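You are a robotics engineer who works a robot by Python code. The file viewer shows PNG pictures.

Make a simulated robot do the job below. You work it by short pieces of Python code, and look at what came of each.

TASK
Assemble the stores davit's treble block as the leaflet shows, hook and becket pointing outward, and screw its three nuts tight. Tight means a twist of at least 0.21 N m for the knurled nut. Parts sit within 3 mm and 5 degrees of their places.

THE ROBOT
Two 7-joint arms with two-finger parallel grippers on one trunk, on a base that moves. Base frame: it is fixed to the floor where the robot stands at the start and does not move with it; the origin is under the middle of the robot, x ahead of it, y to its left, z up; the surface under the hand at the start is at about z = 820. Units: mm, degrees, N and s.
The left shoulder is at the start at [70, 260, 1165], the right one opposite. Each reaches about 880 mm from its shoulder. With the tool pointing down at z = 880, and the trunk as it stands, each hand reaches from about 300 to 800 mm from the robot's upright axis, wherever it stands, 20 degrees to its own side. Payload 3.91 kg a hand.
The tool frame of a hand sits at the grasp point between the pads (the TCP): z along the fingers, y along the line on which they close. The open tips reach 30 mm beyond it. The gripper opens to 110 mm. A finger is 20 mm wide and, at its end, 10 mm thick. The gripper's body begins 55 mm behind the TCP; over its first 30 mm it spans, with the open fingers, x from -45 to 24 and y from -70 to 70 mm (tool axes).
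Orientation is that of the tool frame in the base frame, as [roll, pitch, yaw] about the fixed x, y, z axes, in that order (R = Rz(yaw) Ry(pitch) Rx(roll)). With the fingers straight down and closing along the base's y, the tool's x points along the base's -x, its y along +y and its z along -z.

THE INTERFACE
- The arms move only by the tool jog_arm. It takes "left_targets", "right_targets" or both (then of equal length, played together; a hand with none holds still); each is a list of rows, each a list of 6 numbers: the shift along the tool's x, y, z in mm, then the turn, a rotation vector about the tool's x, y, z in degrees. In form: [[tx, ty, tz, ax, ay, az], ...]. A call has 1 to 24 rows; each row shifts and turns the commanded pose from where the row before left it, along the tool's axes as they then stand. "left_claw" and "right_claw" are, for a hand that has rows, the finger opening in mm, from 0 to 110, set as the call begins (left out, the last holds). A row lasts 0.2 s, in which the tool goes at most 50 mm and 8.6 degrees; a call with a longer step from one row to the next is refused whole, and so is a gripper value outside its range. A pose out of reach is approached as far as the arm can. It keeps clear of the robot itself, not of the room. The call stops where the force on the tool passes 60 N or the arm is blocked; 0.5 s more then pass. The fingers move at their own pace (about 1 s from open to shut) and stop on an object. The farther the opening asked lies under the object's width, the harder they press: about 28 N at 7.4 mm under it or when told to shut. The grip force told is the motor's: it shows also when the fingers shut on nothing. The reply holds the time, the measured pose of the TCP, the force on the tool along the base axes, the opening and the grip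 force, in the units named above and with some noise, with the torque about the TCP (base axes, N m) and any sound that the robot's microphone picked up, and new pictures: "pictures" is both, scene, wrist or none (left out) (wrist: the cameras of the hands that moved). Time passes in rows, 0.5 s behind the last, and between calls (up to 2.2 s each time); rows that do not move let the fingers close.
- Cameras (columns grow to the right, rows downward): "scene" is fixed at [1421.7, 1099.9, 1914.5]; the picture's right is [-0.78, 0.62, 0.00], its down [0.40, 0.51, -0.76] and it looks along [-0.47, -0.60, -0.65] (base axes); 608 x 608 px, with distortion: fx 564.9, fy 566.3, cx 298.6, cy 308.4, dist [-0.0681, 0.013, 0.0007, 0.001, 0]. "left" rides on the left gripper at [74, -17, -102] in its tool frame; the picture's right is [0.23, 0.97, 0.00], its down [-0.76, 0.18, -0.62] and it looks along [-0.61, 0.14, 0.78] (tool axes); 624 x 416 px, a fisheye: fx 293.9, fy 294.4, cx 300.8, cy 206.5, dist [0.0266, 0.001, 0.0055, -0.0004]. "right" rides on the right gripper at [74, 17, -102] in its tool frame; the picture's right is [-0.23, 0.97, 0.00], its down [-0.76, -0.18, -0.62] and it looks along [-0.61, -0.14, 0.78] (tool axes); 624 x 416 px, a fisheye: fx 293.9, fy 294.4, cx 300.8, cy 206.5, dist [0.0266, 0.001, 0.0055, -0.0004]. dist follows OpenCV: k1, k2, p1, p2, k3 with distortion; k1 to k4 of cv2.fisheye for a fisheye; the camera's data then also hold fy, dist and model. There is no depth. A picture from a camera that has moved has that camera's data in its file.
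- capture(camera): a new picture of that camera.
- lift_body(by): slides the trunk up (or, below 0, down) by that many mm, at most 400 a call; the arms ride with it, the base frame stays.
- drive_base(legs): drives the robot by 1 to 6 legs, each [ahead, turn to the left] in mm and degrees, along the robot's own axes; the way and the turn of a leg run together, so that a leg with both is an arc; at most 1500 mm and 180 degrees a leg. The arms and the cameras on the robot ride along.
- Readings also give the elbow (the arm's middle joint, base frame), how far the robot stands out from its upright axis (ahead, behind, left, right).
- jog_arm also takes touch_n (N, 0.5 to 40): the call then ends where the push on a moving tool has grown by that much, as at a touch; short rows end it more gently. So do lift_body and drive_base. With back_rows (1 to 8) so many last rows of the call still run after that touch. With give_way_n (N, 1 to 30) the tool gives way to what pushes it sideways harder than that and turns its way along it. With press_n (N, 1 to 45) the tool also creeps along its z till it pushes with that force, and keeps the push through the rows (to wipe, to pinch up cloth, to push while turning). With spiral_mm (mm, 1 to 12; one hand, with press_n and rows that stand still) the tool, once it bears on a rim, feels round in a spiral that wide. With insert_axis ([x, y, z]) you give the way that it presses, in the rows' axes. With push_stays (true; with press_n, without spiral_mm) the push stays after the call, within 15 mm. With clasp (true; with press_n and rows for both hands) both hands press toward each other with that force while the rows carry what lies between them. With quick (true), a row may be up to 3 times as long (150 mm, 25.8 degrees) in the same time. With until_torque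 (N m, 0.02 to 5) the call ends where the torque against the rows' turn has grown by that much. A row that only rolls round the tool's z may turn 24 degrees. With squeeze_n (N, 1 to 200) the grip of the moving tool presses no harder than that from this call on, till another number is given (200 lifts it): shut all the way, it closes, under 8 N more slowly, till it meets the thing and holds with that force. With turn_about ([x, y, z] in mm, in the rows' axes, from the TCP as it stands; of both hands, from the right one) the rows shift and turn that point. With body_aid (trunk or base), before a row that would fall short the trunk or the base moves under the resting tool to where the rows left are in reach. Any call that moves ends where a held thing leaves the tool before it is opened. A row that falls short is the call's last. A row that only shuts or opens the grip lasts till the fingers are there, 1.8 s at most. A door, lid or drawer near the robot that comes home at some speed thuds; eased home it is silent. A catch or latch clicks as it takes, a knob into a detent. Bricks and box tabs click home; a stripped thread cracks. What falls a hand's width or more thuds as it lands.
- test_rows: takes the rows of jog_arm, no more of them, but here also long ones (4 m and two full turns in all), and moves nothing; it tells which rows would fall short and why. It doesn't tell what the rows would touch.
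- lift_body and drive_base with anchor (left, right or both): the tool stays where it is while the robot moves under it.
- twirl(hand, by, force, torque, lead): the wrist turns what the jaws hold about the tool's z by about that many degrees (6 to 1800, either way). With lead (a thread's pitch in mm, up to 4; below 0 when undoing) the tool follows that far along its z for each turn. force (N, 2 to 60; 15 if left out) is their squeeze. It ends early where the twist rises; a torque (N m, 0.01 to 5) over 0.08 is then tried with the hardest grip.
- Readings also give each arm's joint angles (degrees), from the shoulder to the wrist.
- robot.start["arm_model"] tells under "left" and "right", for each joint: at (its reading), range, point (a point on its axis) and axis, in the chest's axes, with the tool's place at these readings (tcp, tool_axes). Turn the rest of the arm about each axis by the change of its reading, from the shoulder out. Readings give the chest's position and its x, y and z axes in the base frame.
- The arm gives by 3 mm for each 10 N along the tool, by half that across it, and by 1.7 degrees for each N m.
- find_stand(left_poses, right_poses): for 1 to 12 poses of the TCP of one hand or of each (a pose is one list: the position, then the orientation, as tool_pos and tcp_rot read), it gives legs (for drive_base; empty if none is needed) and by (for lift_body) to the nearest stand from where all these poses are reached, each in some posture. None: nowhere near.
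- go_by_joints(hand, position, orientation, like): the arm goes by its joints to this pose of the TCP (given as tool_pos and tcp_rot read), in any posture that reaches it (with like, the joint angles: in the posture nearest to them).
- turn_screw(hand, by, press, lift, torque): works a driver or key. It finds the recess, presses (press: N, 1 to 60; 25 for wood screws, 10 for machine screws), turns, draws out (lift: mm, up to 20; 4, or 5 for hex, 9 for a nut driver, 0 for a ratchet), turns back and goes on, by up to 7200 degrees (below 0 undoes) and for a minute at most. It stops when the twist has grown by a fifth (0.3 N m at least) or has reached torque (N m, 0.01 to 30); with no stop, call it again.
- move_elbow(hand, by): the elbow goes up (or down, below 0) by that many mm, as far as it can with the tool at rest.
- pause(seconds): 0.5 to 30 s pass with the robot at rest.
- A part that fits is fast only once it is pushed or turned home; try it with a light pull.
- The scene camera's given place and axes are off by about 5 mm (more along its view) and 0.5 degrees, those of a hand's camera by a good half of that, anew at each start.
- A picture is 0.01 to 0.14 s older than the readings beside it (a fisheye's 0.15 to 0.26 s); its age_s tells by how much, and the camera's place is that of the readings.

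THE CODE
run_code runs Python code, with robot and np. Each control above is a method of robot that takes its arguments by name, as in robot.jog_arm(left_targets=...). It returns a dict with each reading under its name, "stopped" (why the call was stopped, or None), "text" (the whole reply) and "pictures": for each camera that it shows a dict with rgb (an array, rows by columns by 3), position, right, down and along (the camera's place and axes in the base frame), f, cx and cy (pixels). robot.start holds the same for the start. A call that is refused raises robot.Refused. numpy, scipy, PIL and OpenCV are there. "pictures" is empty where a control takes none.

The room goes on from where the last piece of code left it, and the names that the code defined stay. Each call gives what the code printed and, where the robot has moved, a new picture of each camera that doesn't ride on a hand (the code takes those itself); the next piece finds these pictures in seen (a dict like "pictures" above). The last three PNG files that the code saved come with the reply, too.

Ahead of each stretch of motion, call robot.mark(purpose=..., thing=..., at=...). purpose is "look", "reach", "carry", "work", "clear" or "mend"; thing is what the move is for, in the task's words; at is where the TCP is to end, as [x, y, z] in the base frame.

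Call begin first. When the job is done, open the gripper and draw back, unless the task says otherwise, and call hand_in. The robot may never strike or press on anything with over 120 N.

Request:
begin()

```text
The code runs in /workdir/runs/start0.
time_s: 0.0
left_tool_pos: [364.1, 125.7, 1090.1]
left_tcp_rot: [179.9, 0.0, -179.9]
left_wrist_force: [-0.1, -0.2, -0.1]
left_moment: [-0.01, 0.01, 0.03]
left_gripper_width: 110.0
left_finger_force: 0.1
left_joint angles: [125.8, 21.9, -91.3, 131.6, -75.5, 32.5, -156.3]
left_elbow: [361.9, 372.6, 1377.0]
right_tool_pos: [364.2, -129.5, 1175.4]
right_tcp_rot: [180.0, 0.0, -180.0]
right_wrist_force: [-0.7, 0.8, -0.7]
right_moment: [-0.02, 0.03, 0.04]
right_gripper_width: 109.9
right_finger_force: 0.0
right_joint angles: [133.6, 22.7, -85.7, 122.9, -83.6, 45.1, -165.5]
right_elbow: [329.3, -377.0, 1418.4]
trunk travel left (down, up): [-675.0, 265.0]
robot x, y, heading: [-2.3, -2.0, 0.1]
stands out: [443.0, 284.0, 437.0, 438.0]
chest position: [-0.1, 0.3, 1164.3]
chest axes: [[1.0, 0.0, -0.0002], [0.0, 1.0, 0.0], [0.0002, 0.0, 1.0]]
at 0 s; pictures: scene
```

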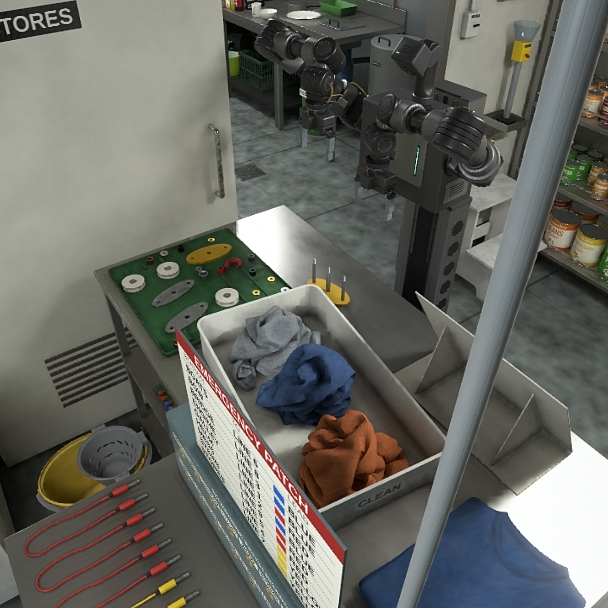

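```python
from PIL import Image
import cv2, os
print(robot.start.keys())
print(robot.start['arm_model'])
def save(pic,name,scale=1,crop=None):
    im=Image.fromarray(pic['rgb'])
    if crop: im=im.crop(crop)
    if scale!=1: im=im.resize((int(im.width*scale),int(im.height*scale)),Image.LANCZOS)
    im.save(name)
P={}
for c in ['scene','left','right']:
    r=robot.capture(camera=c)
    P[c]=r['pictures'][c]
    print({k:v for k,v in P[c].items() if k!='rgb'})
save(P['scene'],'s.png',4,(80,190,380,400))
save(P['left'],'l.png',2)
save(P['right'],'r.png',2)
print(r['text'])
```

```text
dict_keys(['stopped', 'text', 'time_s', 'left_tool_pos', 'left_tcp_rot', 'left_wrist_force', 'left_moment', 'left_gripper_width', 'left_finger_force', 'left_joint angles', 'left_elbow', 'right_tool_pos', 'right_tcp_rot', 'right_wrist_force', 'right_moment', 'right_gripper_width', 'right_finger_force', 'right_joint angles', 'right_elbow', 'trunk travel left (down, up)', 'robot x, y, heading', 'stands out', 'chest position', 'chest axes', 'pictures', 'arm_model'])
{'left': {'at': [125.8, 21.89, -91.26, 131.65, -75.45, 32.54, -156.31], 'range': [[-66.0, 170.0], [-23.0, 147.0], [-147.0, 147.0], [2.0, 144.0], [-84.0, 84.0], [-115.0, 115.0], [-172.0, 172.0]], 'point': [[69.8, 187.8, 0.1], [69.8, 260.2, 0.1], [155.2, 302.5, 61.7], [364.3, 372.5, 211.7], [326.9, 143.6, 179.4], [365.1, 126.8, 114.1], [365.2, 126.8, 59.1]], 'axis': [[0.0, -1.0, 0.0], [-0.5851, 0.0, 0.811], [-0.7525, -0.3729, -0.5429], [0.5783, 0.0204, -0.8156], [-0.7717, 0.3379, -0.5388], [0.4013, 0.9159, -0.0005], [-0.0008, 0.0009, 1.0]], 'slides': [False, False, False, False, False, False, False], 'tcp': [365.3, 126.7, -75.9], 'tool_axes': [[-1.0, -0.0004, -0.0008], [-0.0004, 1.0, -0.0009], [0.0008, -0.0009, -1.0]]}, 'right': {'at':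 [133.65, 22.67, -85.67, 122.91, -83.65, 45.11, -165.51], 'range': [[-66.0, 170.0], [-23.0, 147.0], [-147.0, 147.0], [2.0, 144.0], [-84.0, 84.0], [-115.0, 115.0], [-172.0, 172.0]], 'point': [[69.8, -187.8, 0.1], [69.8, -260.1, 0.1], [145.6, -303.9, 72.4], [329.4, -377.5, 251.0], [310.5, -144.1, 255.0], [363.7, -130.3, 200.3], [363.7, -130.3, 145.3]], 'axis': [[0.0, -1.0, 0.0], [0.6903, 0.0, -0.7235], [0.6676, -0.3854, 0.637], [-0.7094, -0.0697, 0.7013], [0.6832, 0.1764, 0.7086], [-0.2505, 0.9681, 0.0006], [0.0, 0.0006, -1.0]], 'slides': [False, False, False, False, False, False, False], 'tcp': [363.7, -130.2, 10.3], 'tool_axes': [[-1.0, -0.0002, 0.0], [-0.0002, 1.0, 0.0006], [0.0, 0.0006, -1.0]]}}
{'position': array([1421.7, 1099.9, 1914.5]), 'right': array([-0.784 ,  0.6208,  0.    ]), 'down': array([ 0.4038,  0.51  , -0.7594]), 'along': array([-0.4714, -0.5954, -0.6506]), 'f': 564.9, 'cx': 298.6, 'cy': 308.4, 'fy': 566.3, 'dist': array([-0.0681,  0.013 ,  0.0007,  0.001 ,  0.    ]), 'model': 'radial', 'age_s': 0.095}
{'position': array([ 291.5,  108.5, 1193.2]), 'right': array([-2.265e-01,  9.739e-01, -8.000e-04]), 'down': array([0.7609, 0.1775, 0.6241]), 'along': array([ 0.608 ,  0.1409, -0.7813]), 'f': 293.9, 'cx': 300.8, 'cy': 206.5, 'fy': 294.4, 'dist': array([ 0.0266,  0.001 ,  0.0055, -0.0004]), 'model': 'fisheye', 'age_s': 0.2}
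{'position': array([ 290.9, -112.2, 1277.3]), 'right': array([ 2.254e-01,  9.743e-01, -2.000e-04]), 'down': array([ 0.7617, -0.1761,  0.6236]), 'along': array([ 0.6074, -0.1407, -0.7818]), 'f': 293.9, 'cx': 300.8, 'cy': 206.5, 'fy': 294.4, 'dist': array([ 0.0266,  0.001 ,  0.0055, -0.0004]), 'model': 'fisheye', 'age_s': 0.172}
taken
at 0 s; pictures: s.png, l.png, r.png
```

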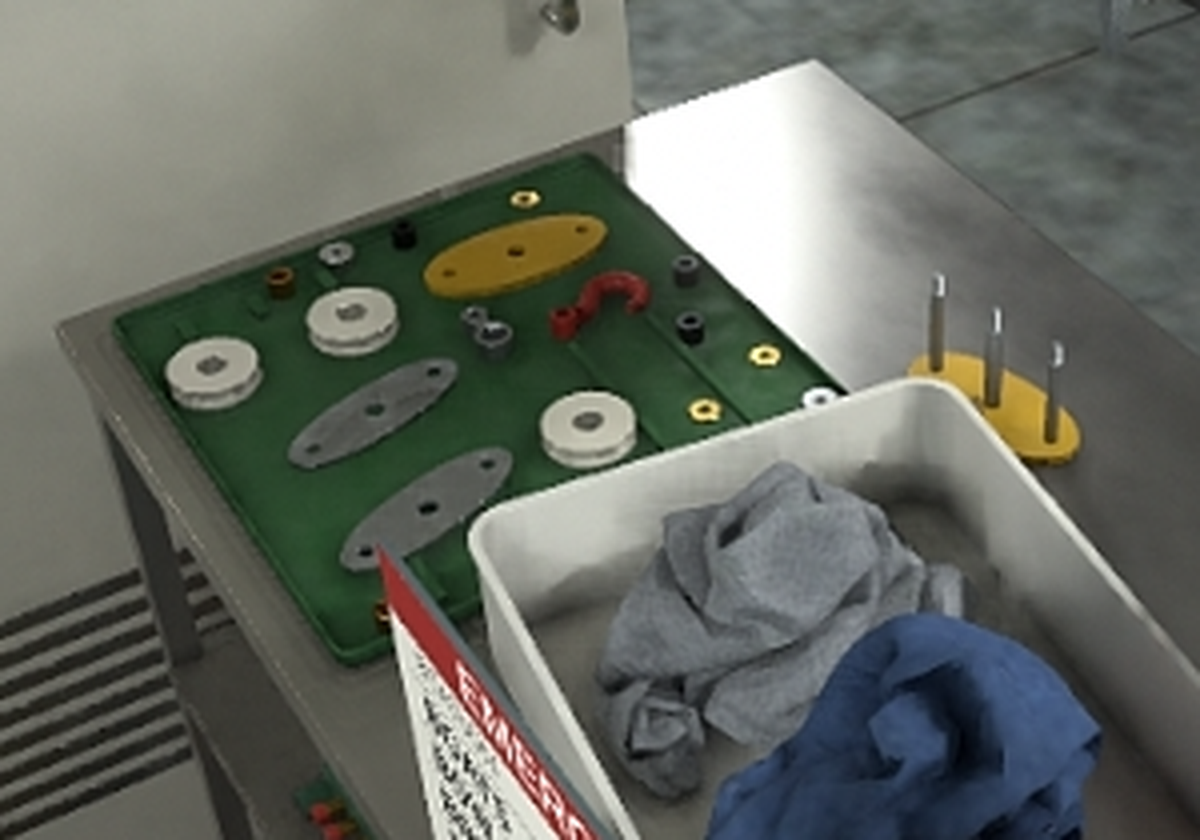

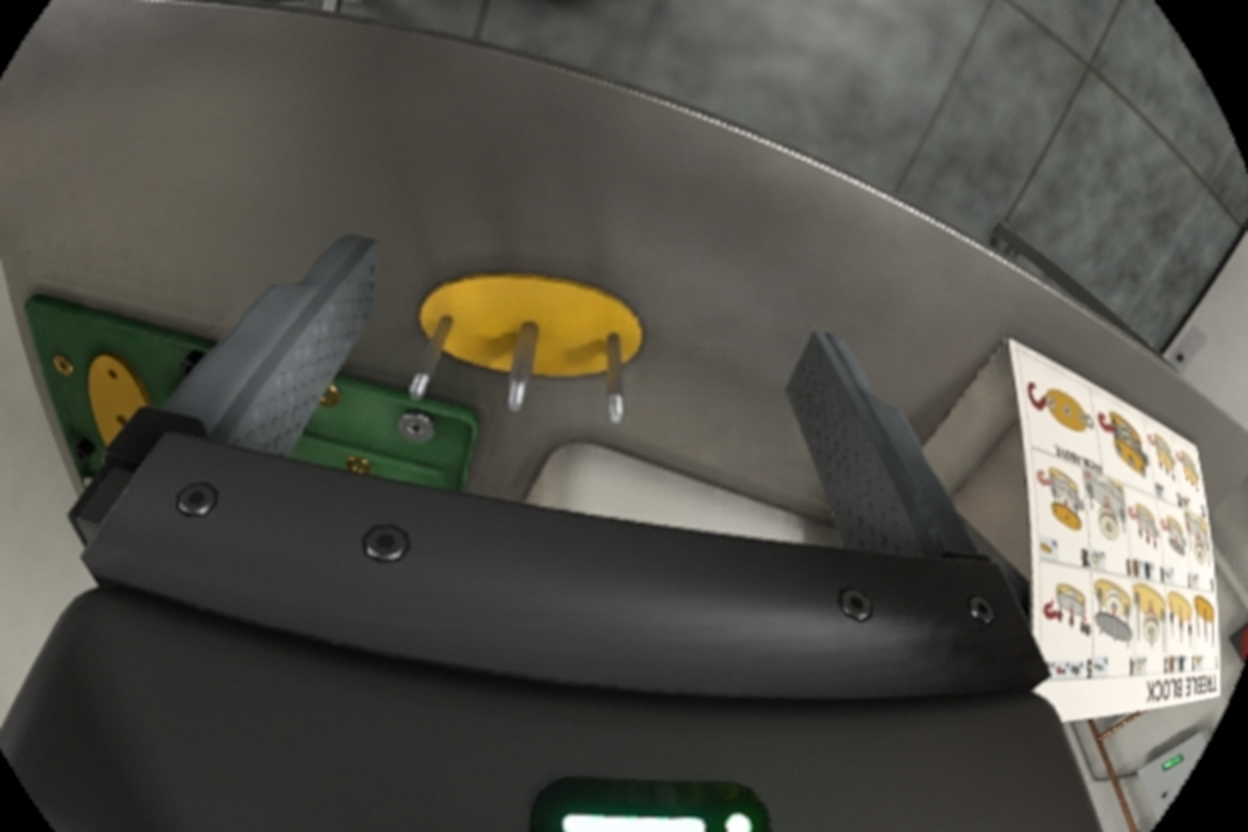

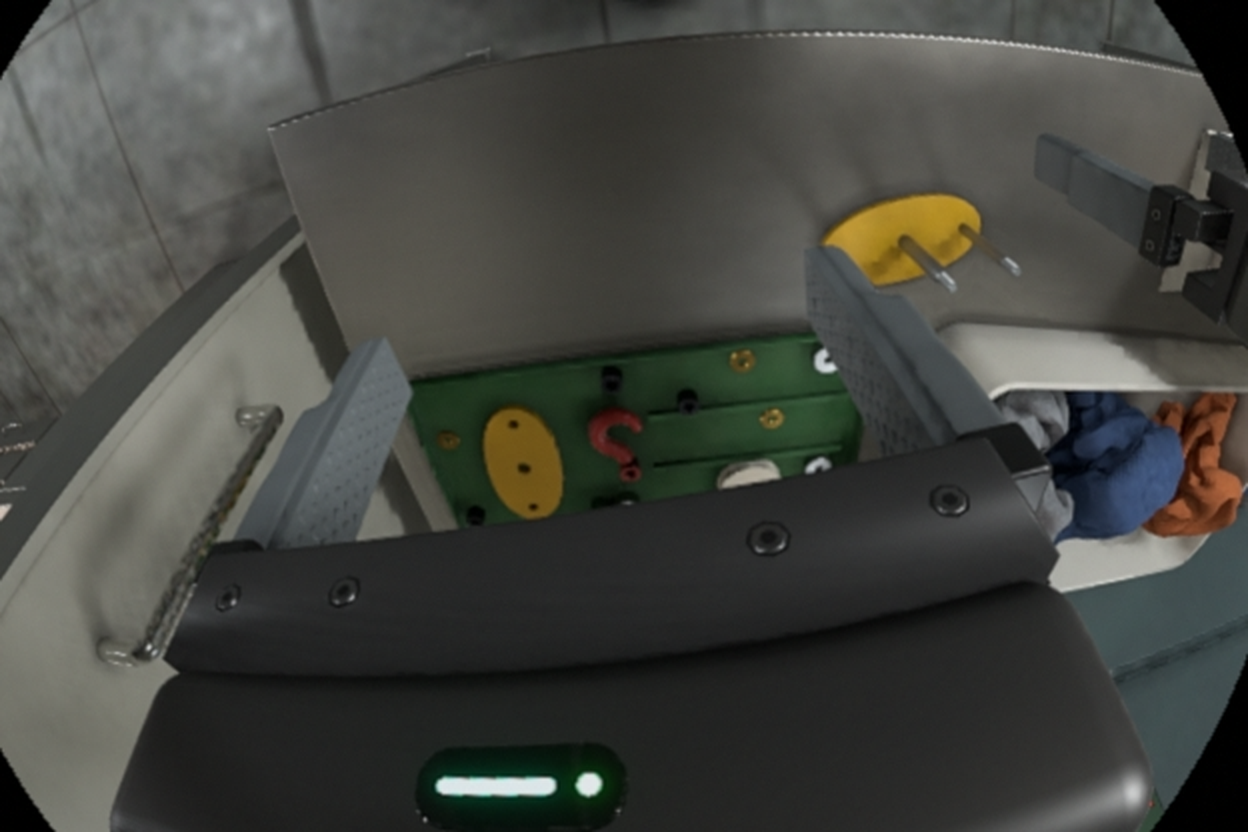

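```python
from scipy.spatial.transform import Rotation as Rot
np.set_printoptions(precision=2,suppress=True,linewidth=160)
def camR(p):
    R=np.array([p['right'],p['down'],p['along']],float).T
    U,S,Vt=np.linalg.svd(R); return U@Vt
def Kof(p): return np.array([[p['f'],0,p['cx']],[0,p['fy'],p['cy']],[0,0,1]])
def rays(p,uv):
    uv=np.array(uv,float).reshape(-1,2)
    if p['model']=='fisheye':
        x=(uv[:,0]-p['cx'])/p['f']; y=(uv[:,1]-p['cy'])/p['fy']
        td=np.hypot(x,y); th=td.copy(); k=p['dist']
        for i in range(15):
            t2=th*th
            th=th-(th*(1+k[0]*t2+k[1]*t2**2+k[2]*t2**3+k[3]*t2**4)-td)/(1+3*k[0]*t2+5*k[1]*t2**2+7*k[2]*t2**3+9*k[3]*t2**4)
        s=np.sin(th)/np.maximum(td,1e-9)
        d=np.c_[x*s,y*s,np.cos(th)]
    else:
        n=cv2.undistortPoints(uv.reshape(-1,1,2),Kof(p),np.array(p['dist'])).reshape(-1,2)
        d=np.c_[n,np.ones(len(n))]; d/=np.linalg.norm(d,axis=1)[:,None]
    return d@camR(p).T
def proj(p,X):
    X=np.array(X,float).reshape(-1,3)
    c=(X-p['position'])@camR(p)
    if p['model']=='fisheye':
        r=np.hypot(c[:,0],c[:,1]); th=np.arctan2(r,c[:,2]); k=p['dist']; t2=th*th
        td=th*(1+k[0]*t2+k[1]*t2**2+k[2]*t2**3+k[3]*t2**4)
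        s=td/np.maximum(r,1e-9)
        return np.c_[p['cx']+p['f']*c[:,0]*s,p['cy']+p['fy']*c[:,1]*s]
    return cv2.projectPoints(c,np.zeros(3),np.zeros(3),Kof(p),np.array(p['dist']))[0].reshape(-1,2)
def onz(p,uv,z):
    d=rays(p,uv); t=(z-p['position'][2])/d[:,2]
    return p['position']+d*t[:,None]
def tri(obs):
    A=np.zeros((3,3)); b=np.zeros(3)
    L=[]
    for p,uv in obs:
        d=rays(p,uv)[0]; M=np.eye(3)-np.outer(d,d); A+=M; b+=M@p['position']; L.append((M,p['position']))
    X=np.linalg.solve(A,b)
    return X,[round(float(np.linalg.norm(M@(X-o))),2) for M,o in L]
def warp(p,O,ex,ey,w,h,s):
    # plane picture: pixel (i,j) -> O+ex*i/s+ey*j/s
    ii,jj=np.meshgrid(np.arange(int(w*s))/s,np.arange(int(h*s))/s)
    X=np.array(O,float)+ii[...,None]*np.array(ex,float)+jj[...,None]*np.array(ey,float)
    uv=proj(p,X.reshape(-1,3)).reshape(ii.shape+(2,)).astype(np.float32)
    return cv2.remap(p['rgb'],uv[...,0],uv[...,1],cv2.INTER_CUBIC)
def top(p,x0,x1,y0,y1,z,s,grid=50):
    # up = +x, left = +y
    im=np.ascontiguousarray(warp(p,[x1,y1,z],[0,-1,0],[-1,0,0],y1-y0,x1-x0,s))
    if grid:
        for x in range(int(np.ceil(x0/grid))*grid,int(x1)+1,grid):
            j=int((x1-x)*s); cv2.line(im,(0,j),(12,j),(255,255,0),1); cv2.putText(im,str(x),(14,j+4),0,0.4,(255,255,0),1)
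            for y in range(int(np.ceil(y0/grid))*grid,int(y1)+1,grid):
                cv2.drawMarker(im,(int((y1-y)*s),j),(0,255,255),cv2.MARKER_CROSS,5,1)
        for y in range(int(np.ceil(y0/grid))*grid,int(y1)+1,grid):
            i=int((y1-y)*s); cv2.line(im,(i,0),(i,12),(255,255,0),1); cv2.putText(im,str(y),(i-12,24),0,0.4,(255,255,0),1)
    return im
S,L,Rr=P['scene'],P['left'],P['right']
sc=lambda u,v:((u+.5)/4+80-.5,(v+.5)/4+190-.5)
h2=lambda u,v:((u+.5)/2-.5,(v+.5)/2-.5)
print('stud tops')
print(tri([(S,sc(938,274)),(L,h2(418,392))]))
print(tri([(S,sc(997,311)),(L,h2(515,403)),(Rr,h2(951,287))]))
print(tri([(S,sc(1058,345)),(L,h2(617,415)),(Rr,h2(1016,271))]))
print('bases')
print(tri([(S,sc(936,368)),(L,h2(447,320))]))
print(tri([(S,sc(993,402)),(L,h2(530,328)),(Rr,h2(905,241))]))
print(tri([(S,sc(1051,438)),(L,h2(613,339)),(Rr,h2(964,229))]))
print('leaflet')
print(onz(L,[h2(1008,340),h2(1197,446)],820), onz(S,[(415,292),(567,408),(571,452),(517,492),(400,370)],820))
print(tri([(S,(415,292)),(L,h2(1062,720))]),tri([(S,(567,408)),(L,h2(1220,697))]))
print(tri([(S,(415,292)),(L,h2(1008,340))]),tri([(S,(567,408)),(L,h2(1197,446))]))
Image.fromarray(top(S,200,900,-450,700,825,1.2)).save('t.png')
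save(L,'l.png',5,(490,150,624,380))
save(S,'s.png',2)
```

```text
stud tops
(array([518.65,  41.89, 918.48]), [5.56, 5.56])
(array([512.24, 102.95, 918.21]), [4.97, 3.59, 1.49])
(array([505.75, 162.94, 919.73]), [4.82, 4.37, 0.99])
bases
(array([518.94,  41.56, 829.99]), [4.67, 4.67])
(array([511.58, 103.13, 832.14]), [5.56, 3.95, 1.76])
(array([506.44, 162.84, 833.36]), [4.81, 3.84, 1.07])
leaflet
[[424.24 496.85 820.  ]
 [460.26 932.19 820.  ]] [[298.31 260.51 820.  ]
 [339.07 814.78 820.  ]
 [449.39 894.33 820.  ]
 [636.34 876.5  820.  ]
 [573.33 460.96 820.  ]]
(array([ 562.52,  476.06, 1093.82]), [15.82, 15.82]) (array([ 606.3 ,  886.39, 1093.13]), [2.25, 2.25])
(array([395.73, 356.58, 936.7 ]), [20.54, 20.54]) (array([424.13, 826.26, 882.19]), [18.41, 18.41])
at 0 s; pictures: t.png, l.png, s.png
```

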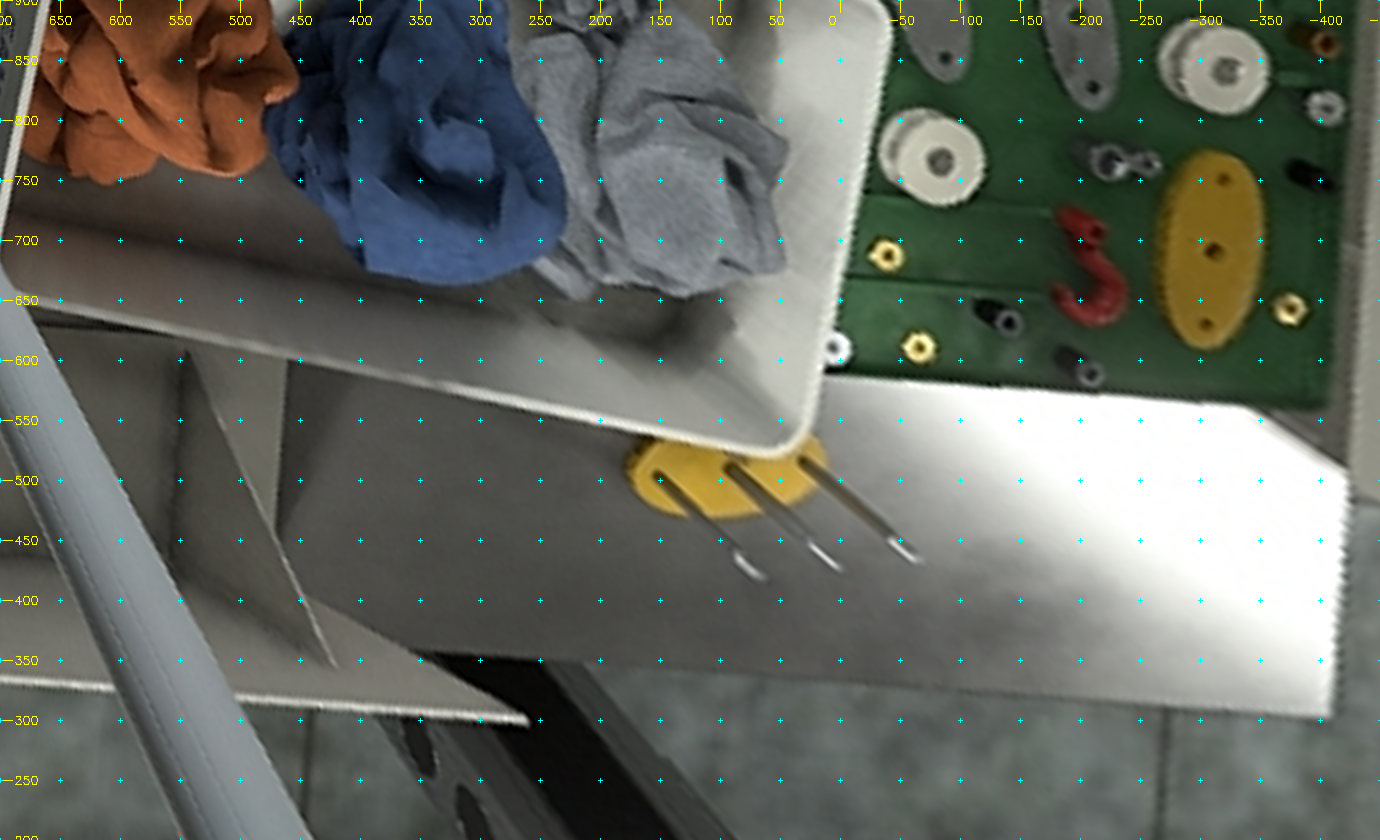

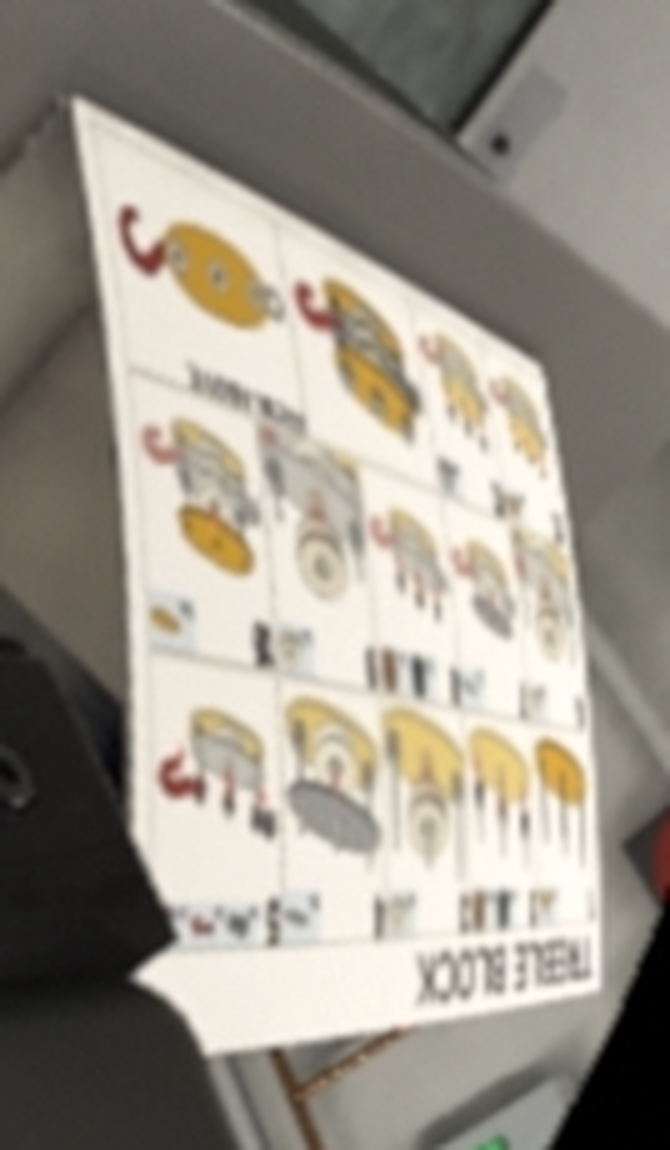

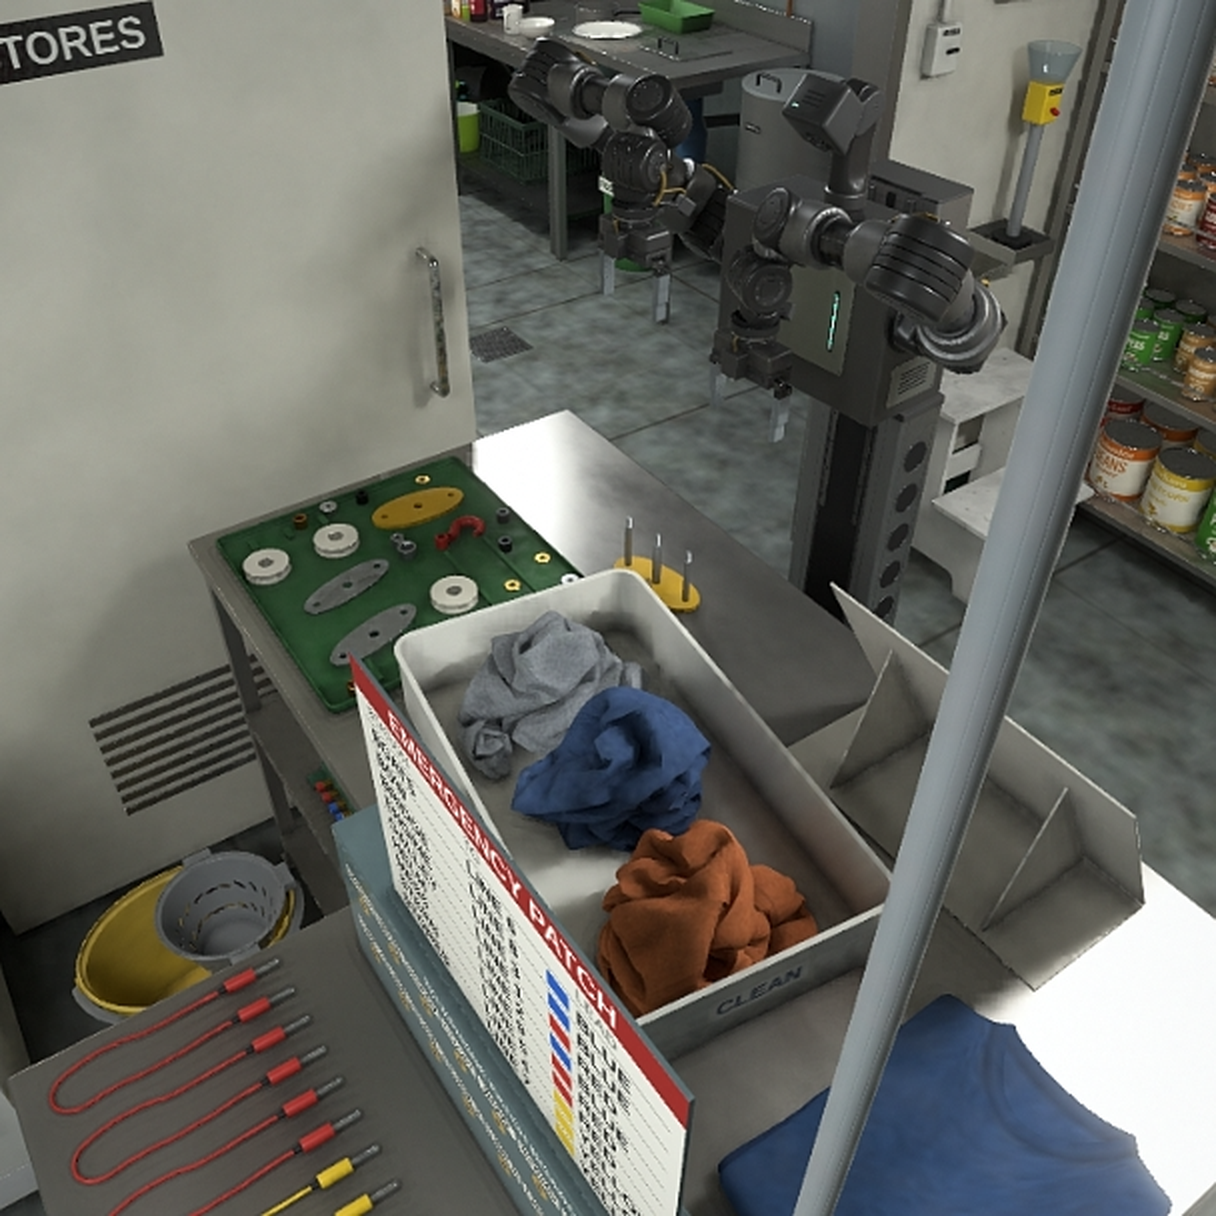

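```python
def avg(cam,n=6):
    ps=[robot.capture(camera=cam)['pictures'][cam] for i in range(n)]
    p=dict(ps[0]); p['rgb']=np.mean([q['rgb'].astype(float) for q in ps],0).round().astype(np.uint8)
    for k in ['position','right','down','along']: p[k]=np.mean([q[k] for q in ps],0)
    p['sd']=np.std([q['position'] for q in ps],0)
    return p
S=avg('scene',10); L=avg('left'); Rr=avg('right'); print(L['sd'],Rr['sd'])
for n,a,b in [('cheek c',sc(516,251),h2(524,468)),('cheek near',sc(581,230),h2(514,424)),('cheek far',sc(449,273),h2(533,507)),('nut',sc(525,198),h2(448,440)),('nut2',sc(764,355),h2(742,360)),('nut3',sc(705,409),h2(771,418)),('hook eye',sc(563,314),h2(630,473)),('corner',sc(813,58),h2(270,128))]:
    print(n,tri([(S,a),(Rr,b)]))
Image.fromarray(top(S,500,1150,-500,150,830,1.8)).save('t.png')
Image.fromarray(top(Rr,250,850,-500,250,825,1.8)).save('t2.png')
save(S,'s.png',6,(90,215,310,365))
for x in [750,800,850,900,950,1000]:
    try:
        r=robot.find_stand(right_poses=[[x,-250,840,180,0,180]]); print(x,r)
    except Exception as e: print(x,e)
```

```text
[0. 0. 0.] [0. 0. 0.]
cheek c (array([ 695.  , -294.26,  832.08]), [5.48, 5.48])
cheek near (array([ 635.5 , -285.88,  831.96]), [6.07, 6.07])
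cheek far (array([ 755.01, -302.76,  832.11]), [4.73, 4.73])
nut (array([ 644.12, -363.41,  827.04]), [5.98, 5.98])
nut2 (array([611.82, -56.16, 828.62]), [5.76, 5.76])
nut3 (array([687.65, -31.21, 828.42]), [4.38, 4.38])
hook eye (array([ 717.33, -184.18,  841.9 ]), [5.1, 5.1])
corner (array([ 298.7 , -400.99,  821.72]), [9.63, 9.63])
750 {'stopped': None, 'text': 'legs: [[150.0, 0.0]]\nby: 0.0', 'legs': [[150.0, 0.0]], 'by': 0.0, 'pictures': {}}
800 {'stopped': None, 'text': 'legs: [[225.0, 0.0]]\nby: 0.0', 'legs': [[225.0, 0.0]], 'by': 0.0, 'pictures': {}}
850 {'stopped': None, 'text': 'legs: [[225.0, 0.0]]\nby: -100.0', 'legs': [[225.0, 0.0]], 'by': -100.0, 'pictures': {}}
900 {'stopped': None, 'text': 'legs: [[225.0, 0.0], [0.0, 15.0]]\nby: 0.0', 'legs': [[225.0, 0.0], [0.0, 15.0]], 'by': 0.0, 'pictures': {}}
950 {'stopped': None, 'text': 'legs: [[225.0, 0.0], [0.0, 30.0]]\nby: 0.0', 'legs': [[225.0, 0.0], [0.0, 30.0]], 'by': 0.0, 'pictures': {}}
1000 {'stopped': None, 'text': 'legs: [[225.0, 0.0], [0.0, 60.0]]\nby: -100.0', 'legs': [[225.0, 0.0], [0.0, 60.0]], 'by': -100.0, 'pictures': {}}
at 0 s; pictures: scene, t.png, t2.png, s.png
```

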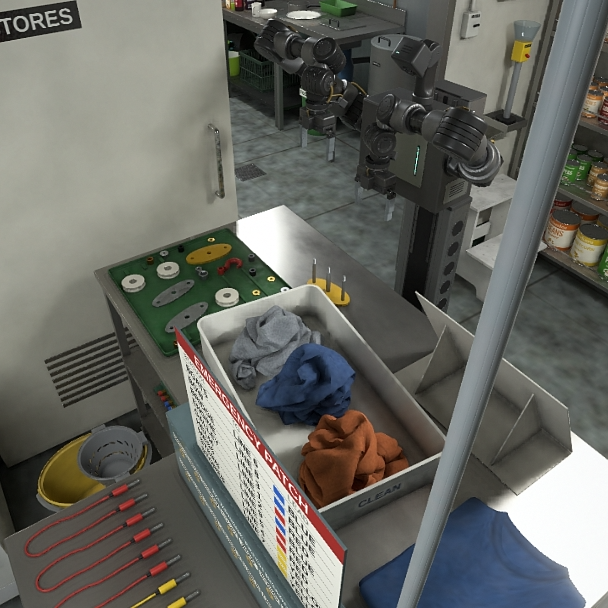

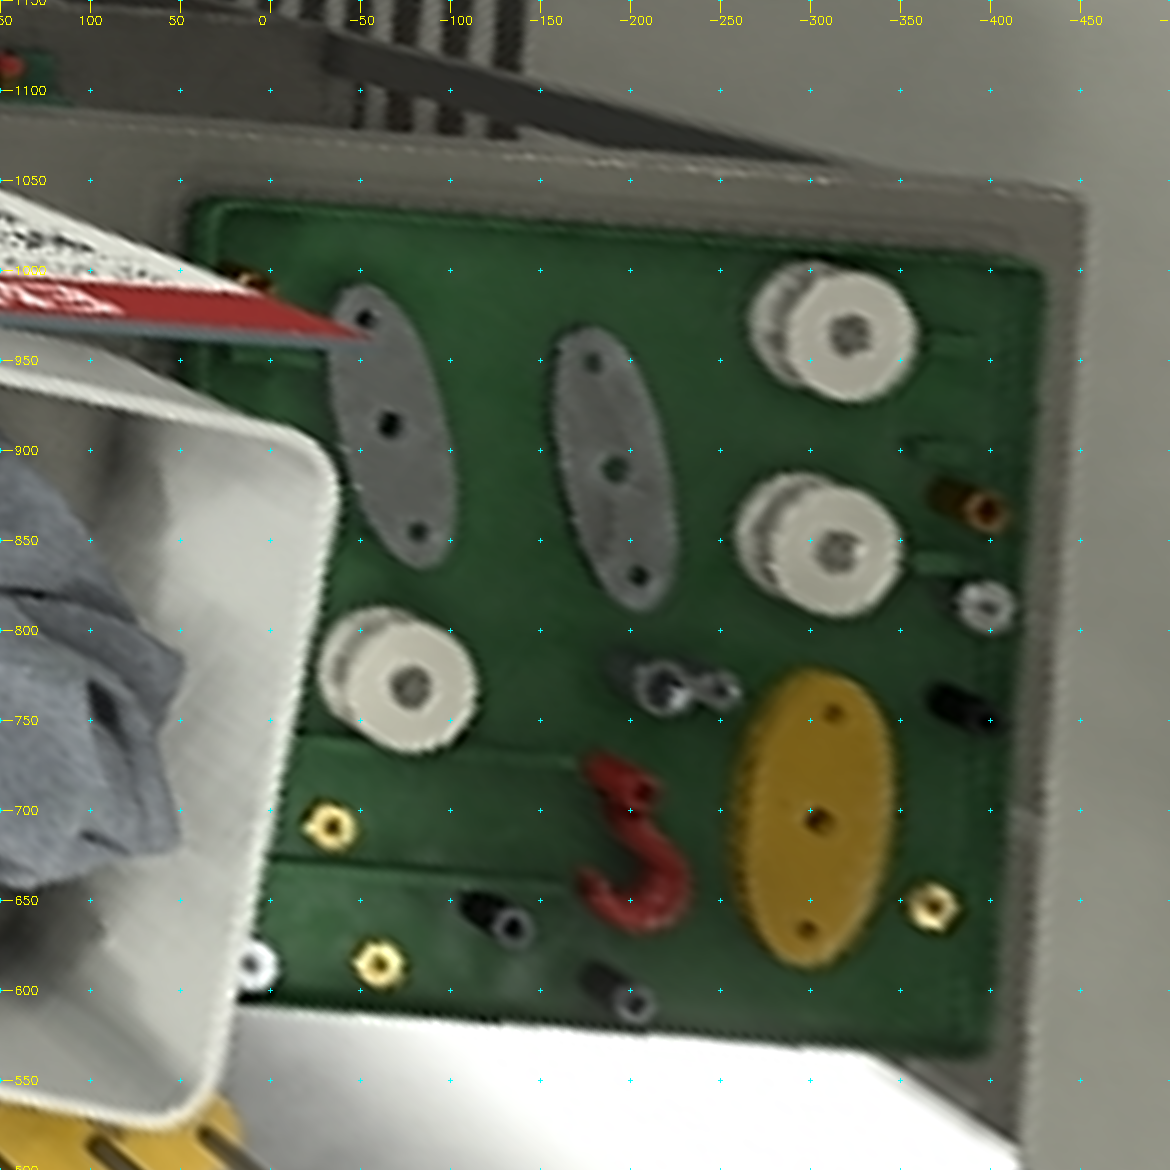

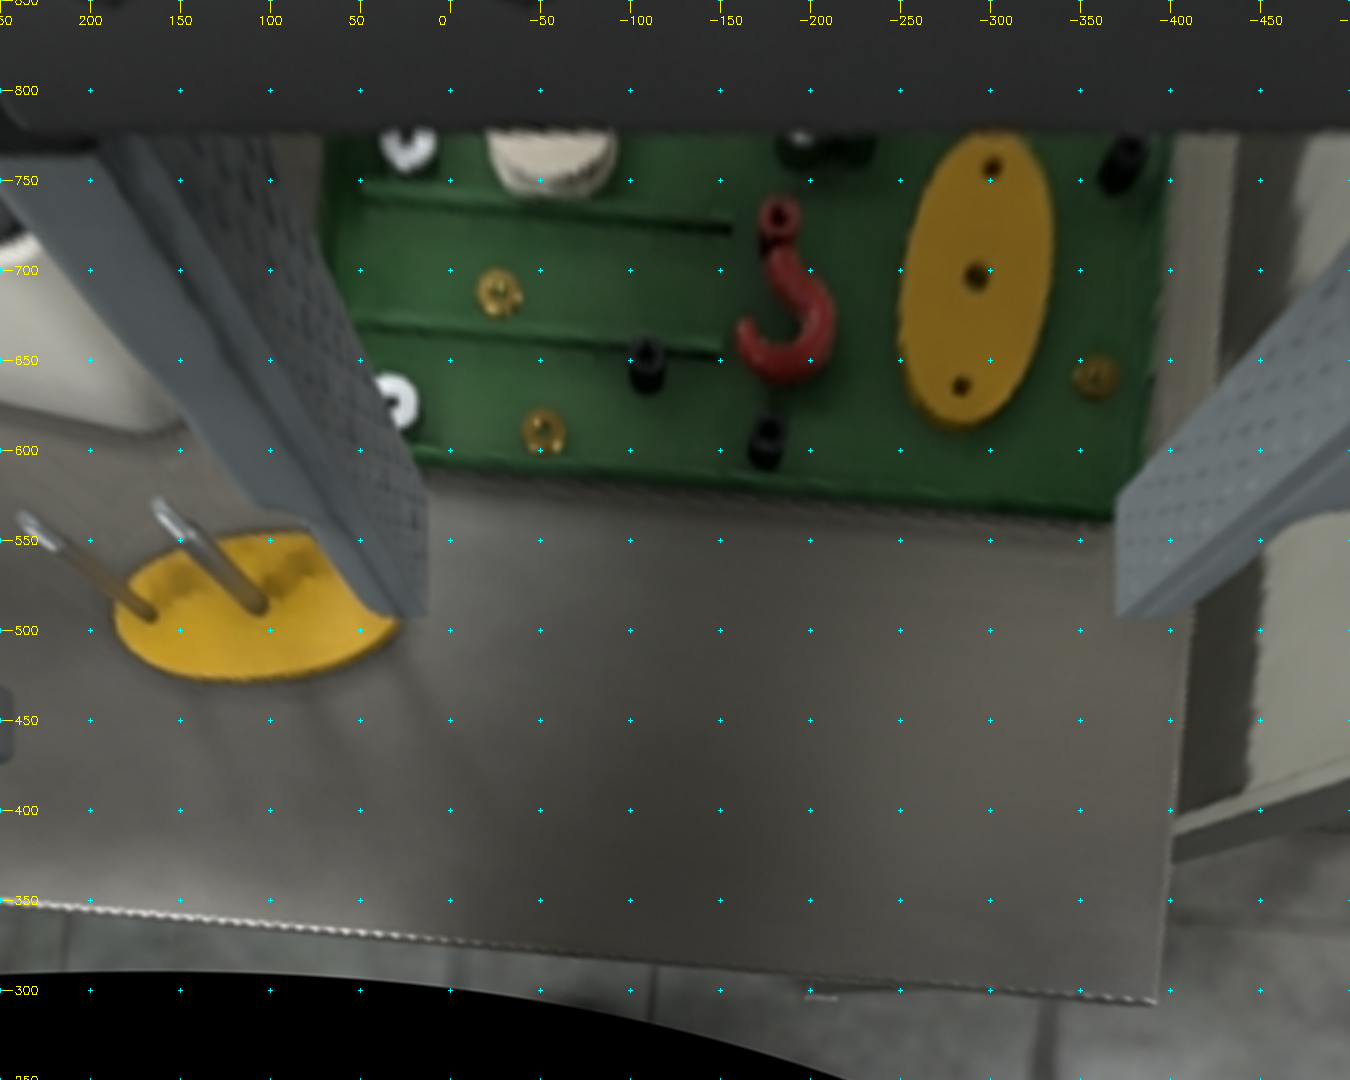

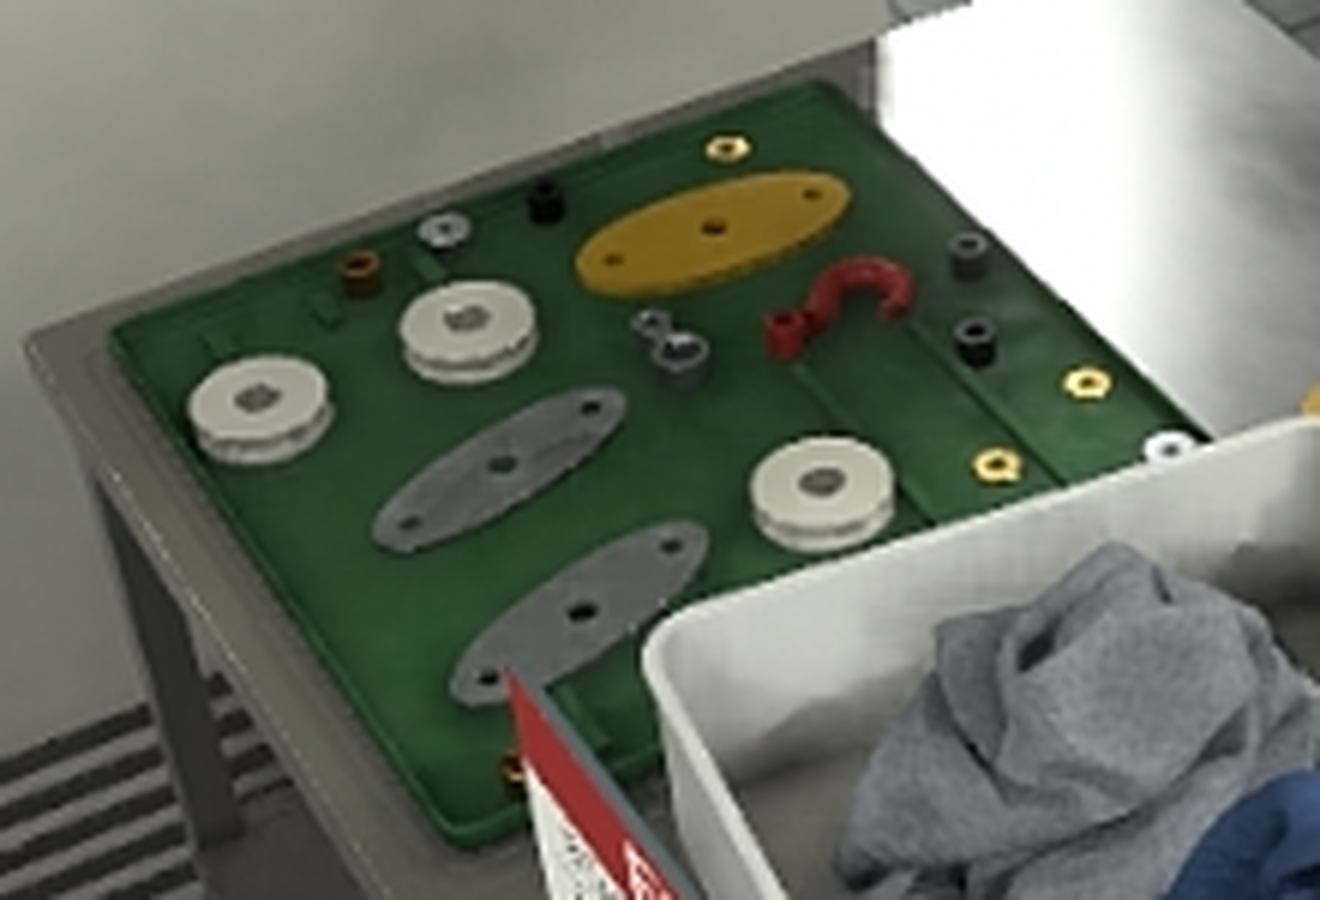

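```python
def bright(a,g=0.55): return (255*(a/255.)**g).astype(np.uint8)
def saveb(pic,name,scale=1,crop=None,g=0.6):
    q=dict(pic); q['rgb']=bright(pic['rgb'],g); save(q,name,scale,crop)
saveb(S,'s.png',5,(60,250,260,480))
a=Image.fromarray(bright(Rr['rgb'])).crop((100,0,624,110)).resize((1572,330),Image.LANCZOS)
b=Image.fromarray(bright(L['rgb'])).crop((100,0,624,200)).resize((1572,600),Image.LANCZOS)
im=Image.new('RGB',(1572,930)); im.paste(a,(0,0)); im.paste(b,(0,330)); im.save('t.png')
saveb(S,'s2.png',4,(330,60,608,380))
```

```text
at 0 s; pictures: s.png, t.png, s2.png
```

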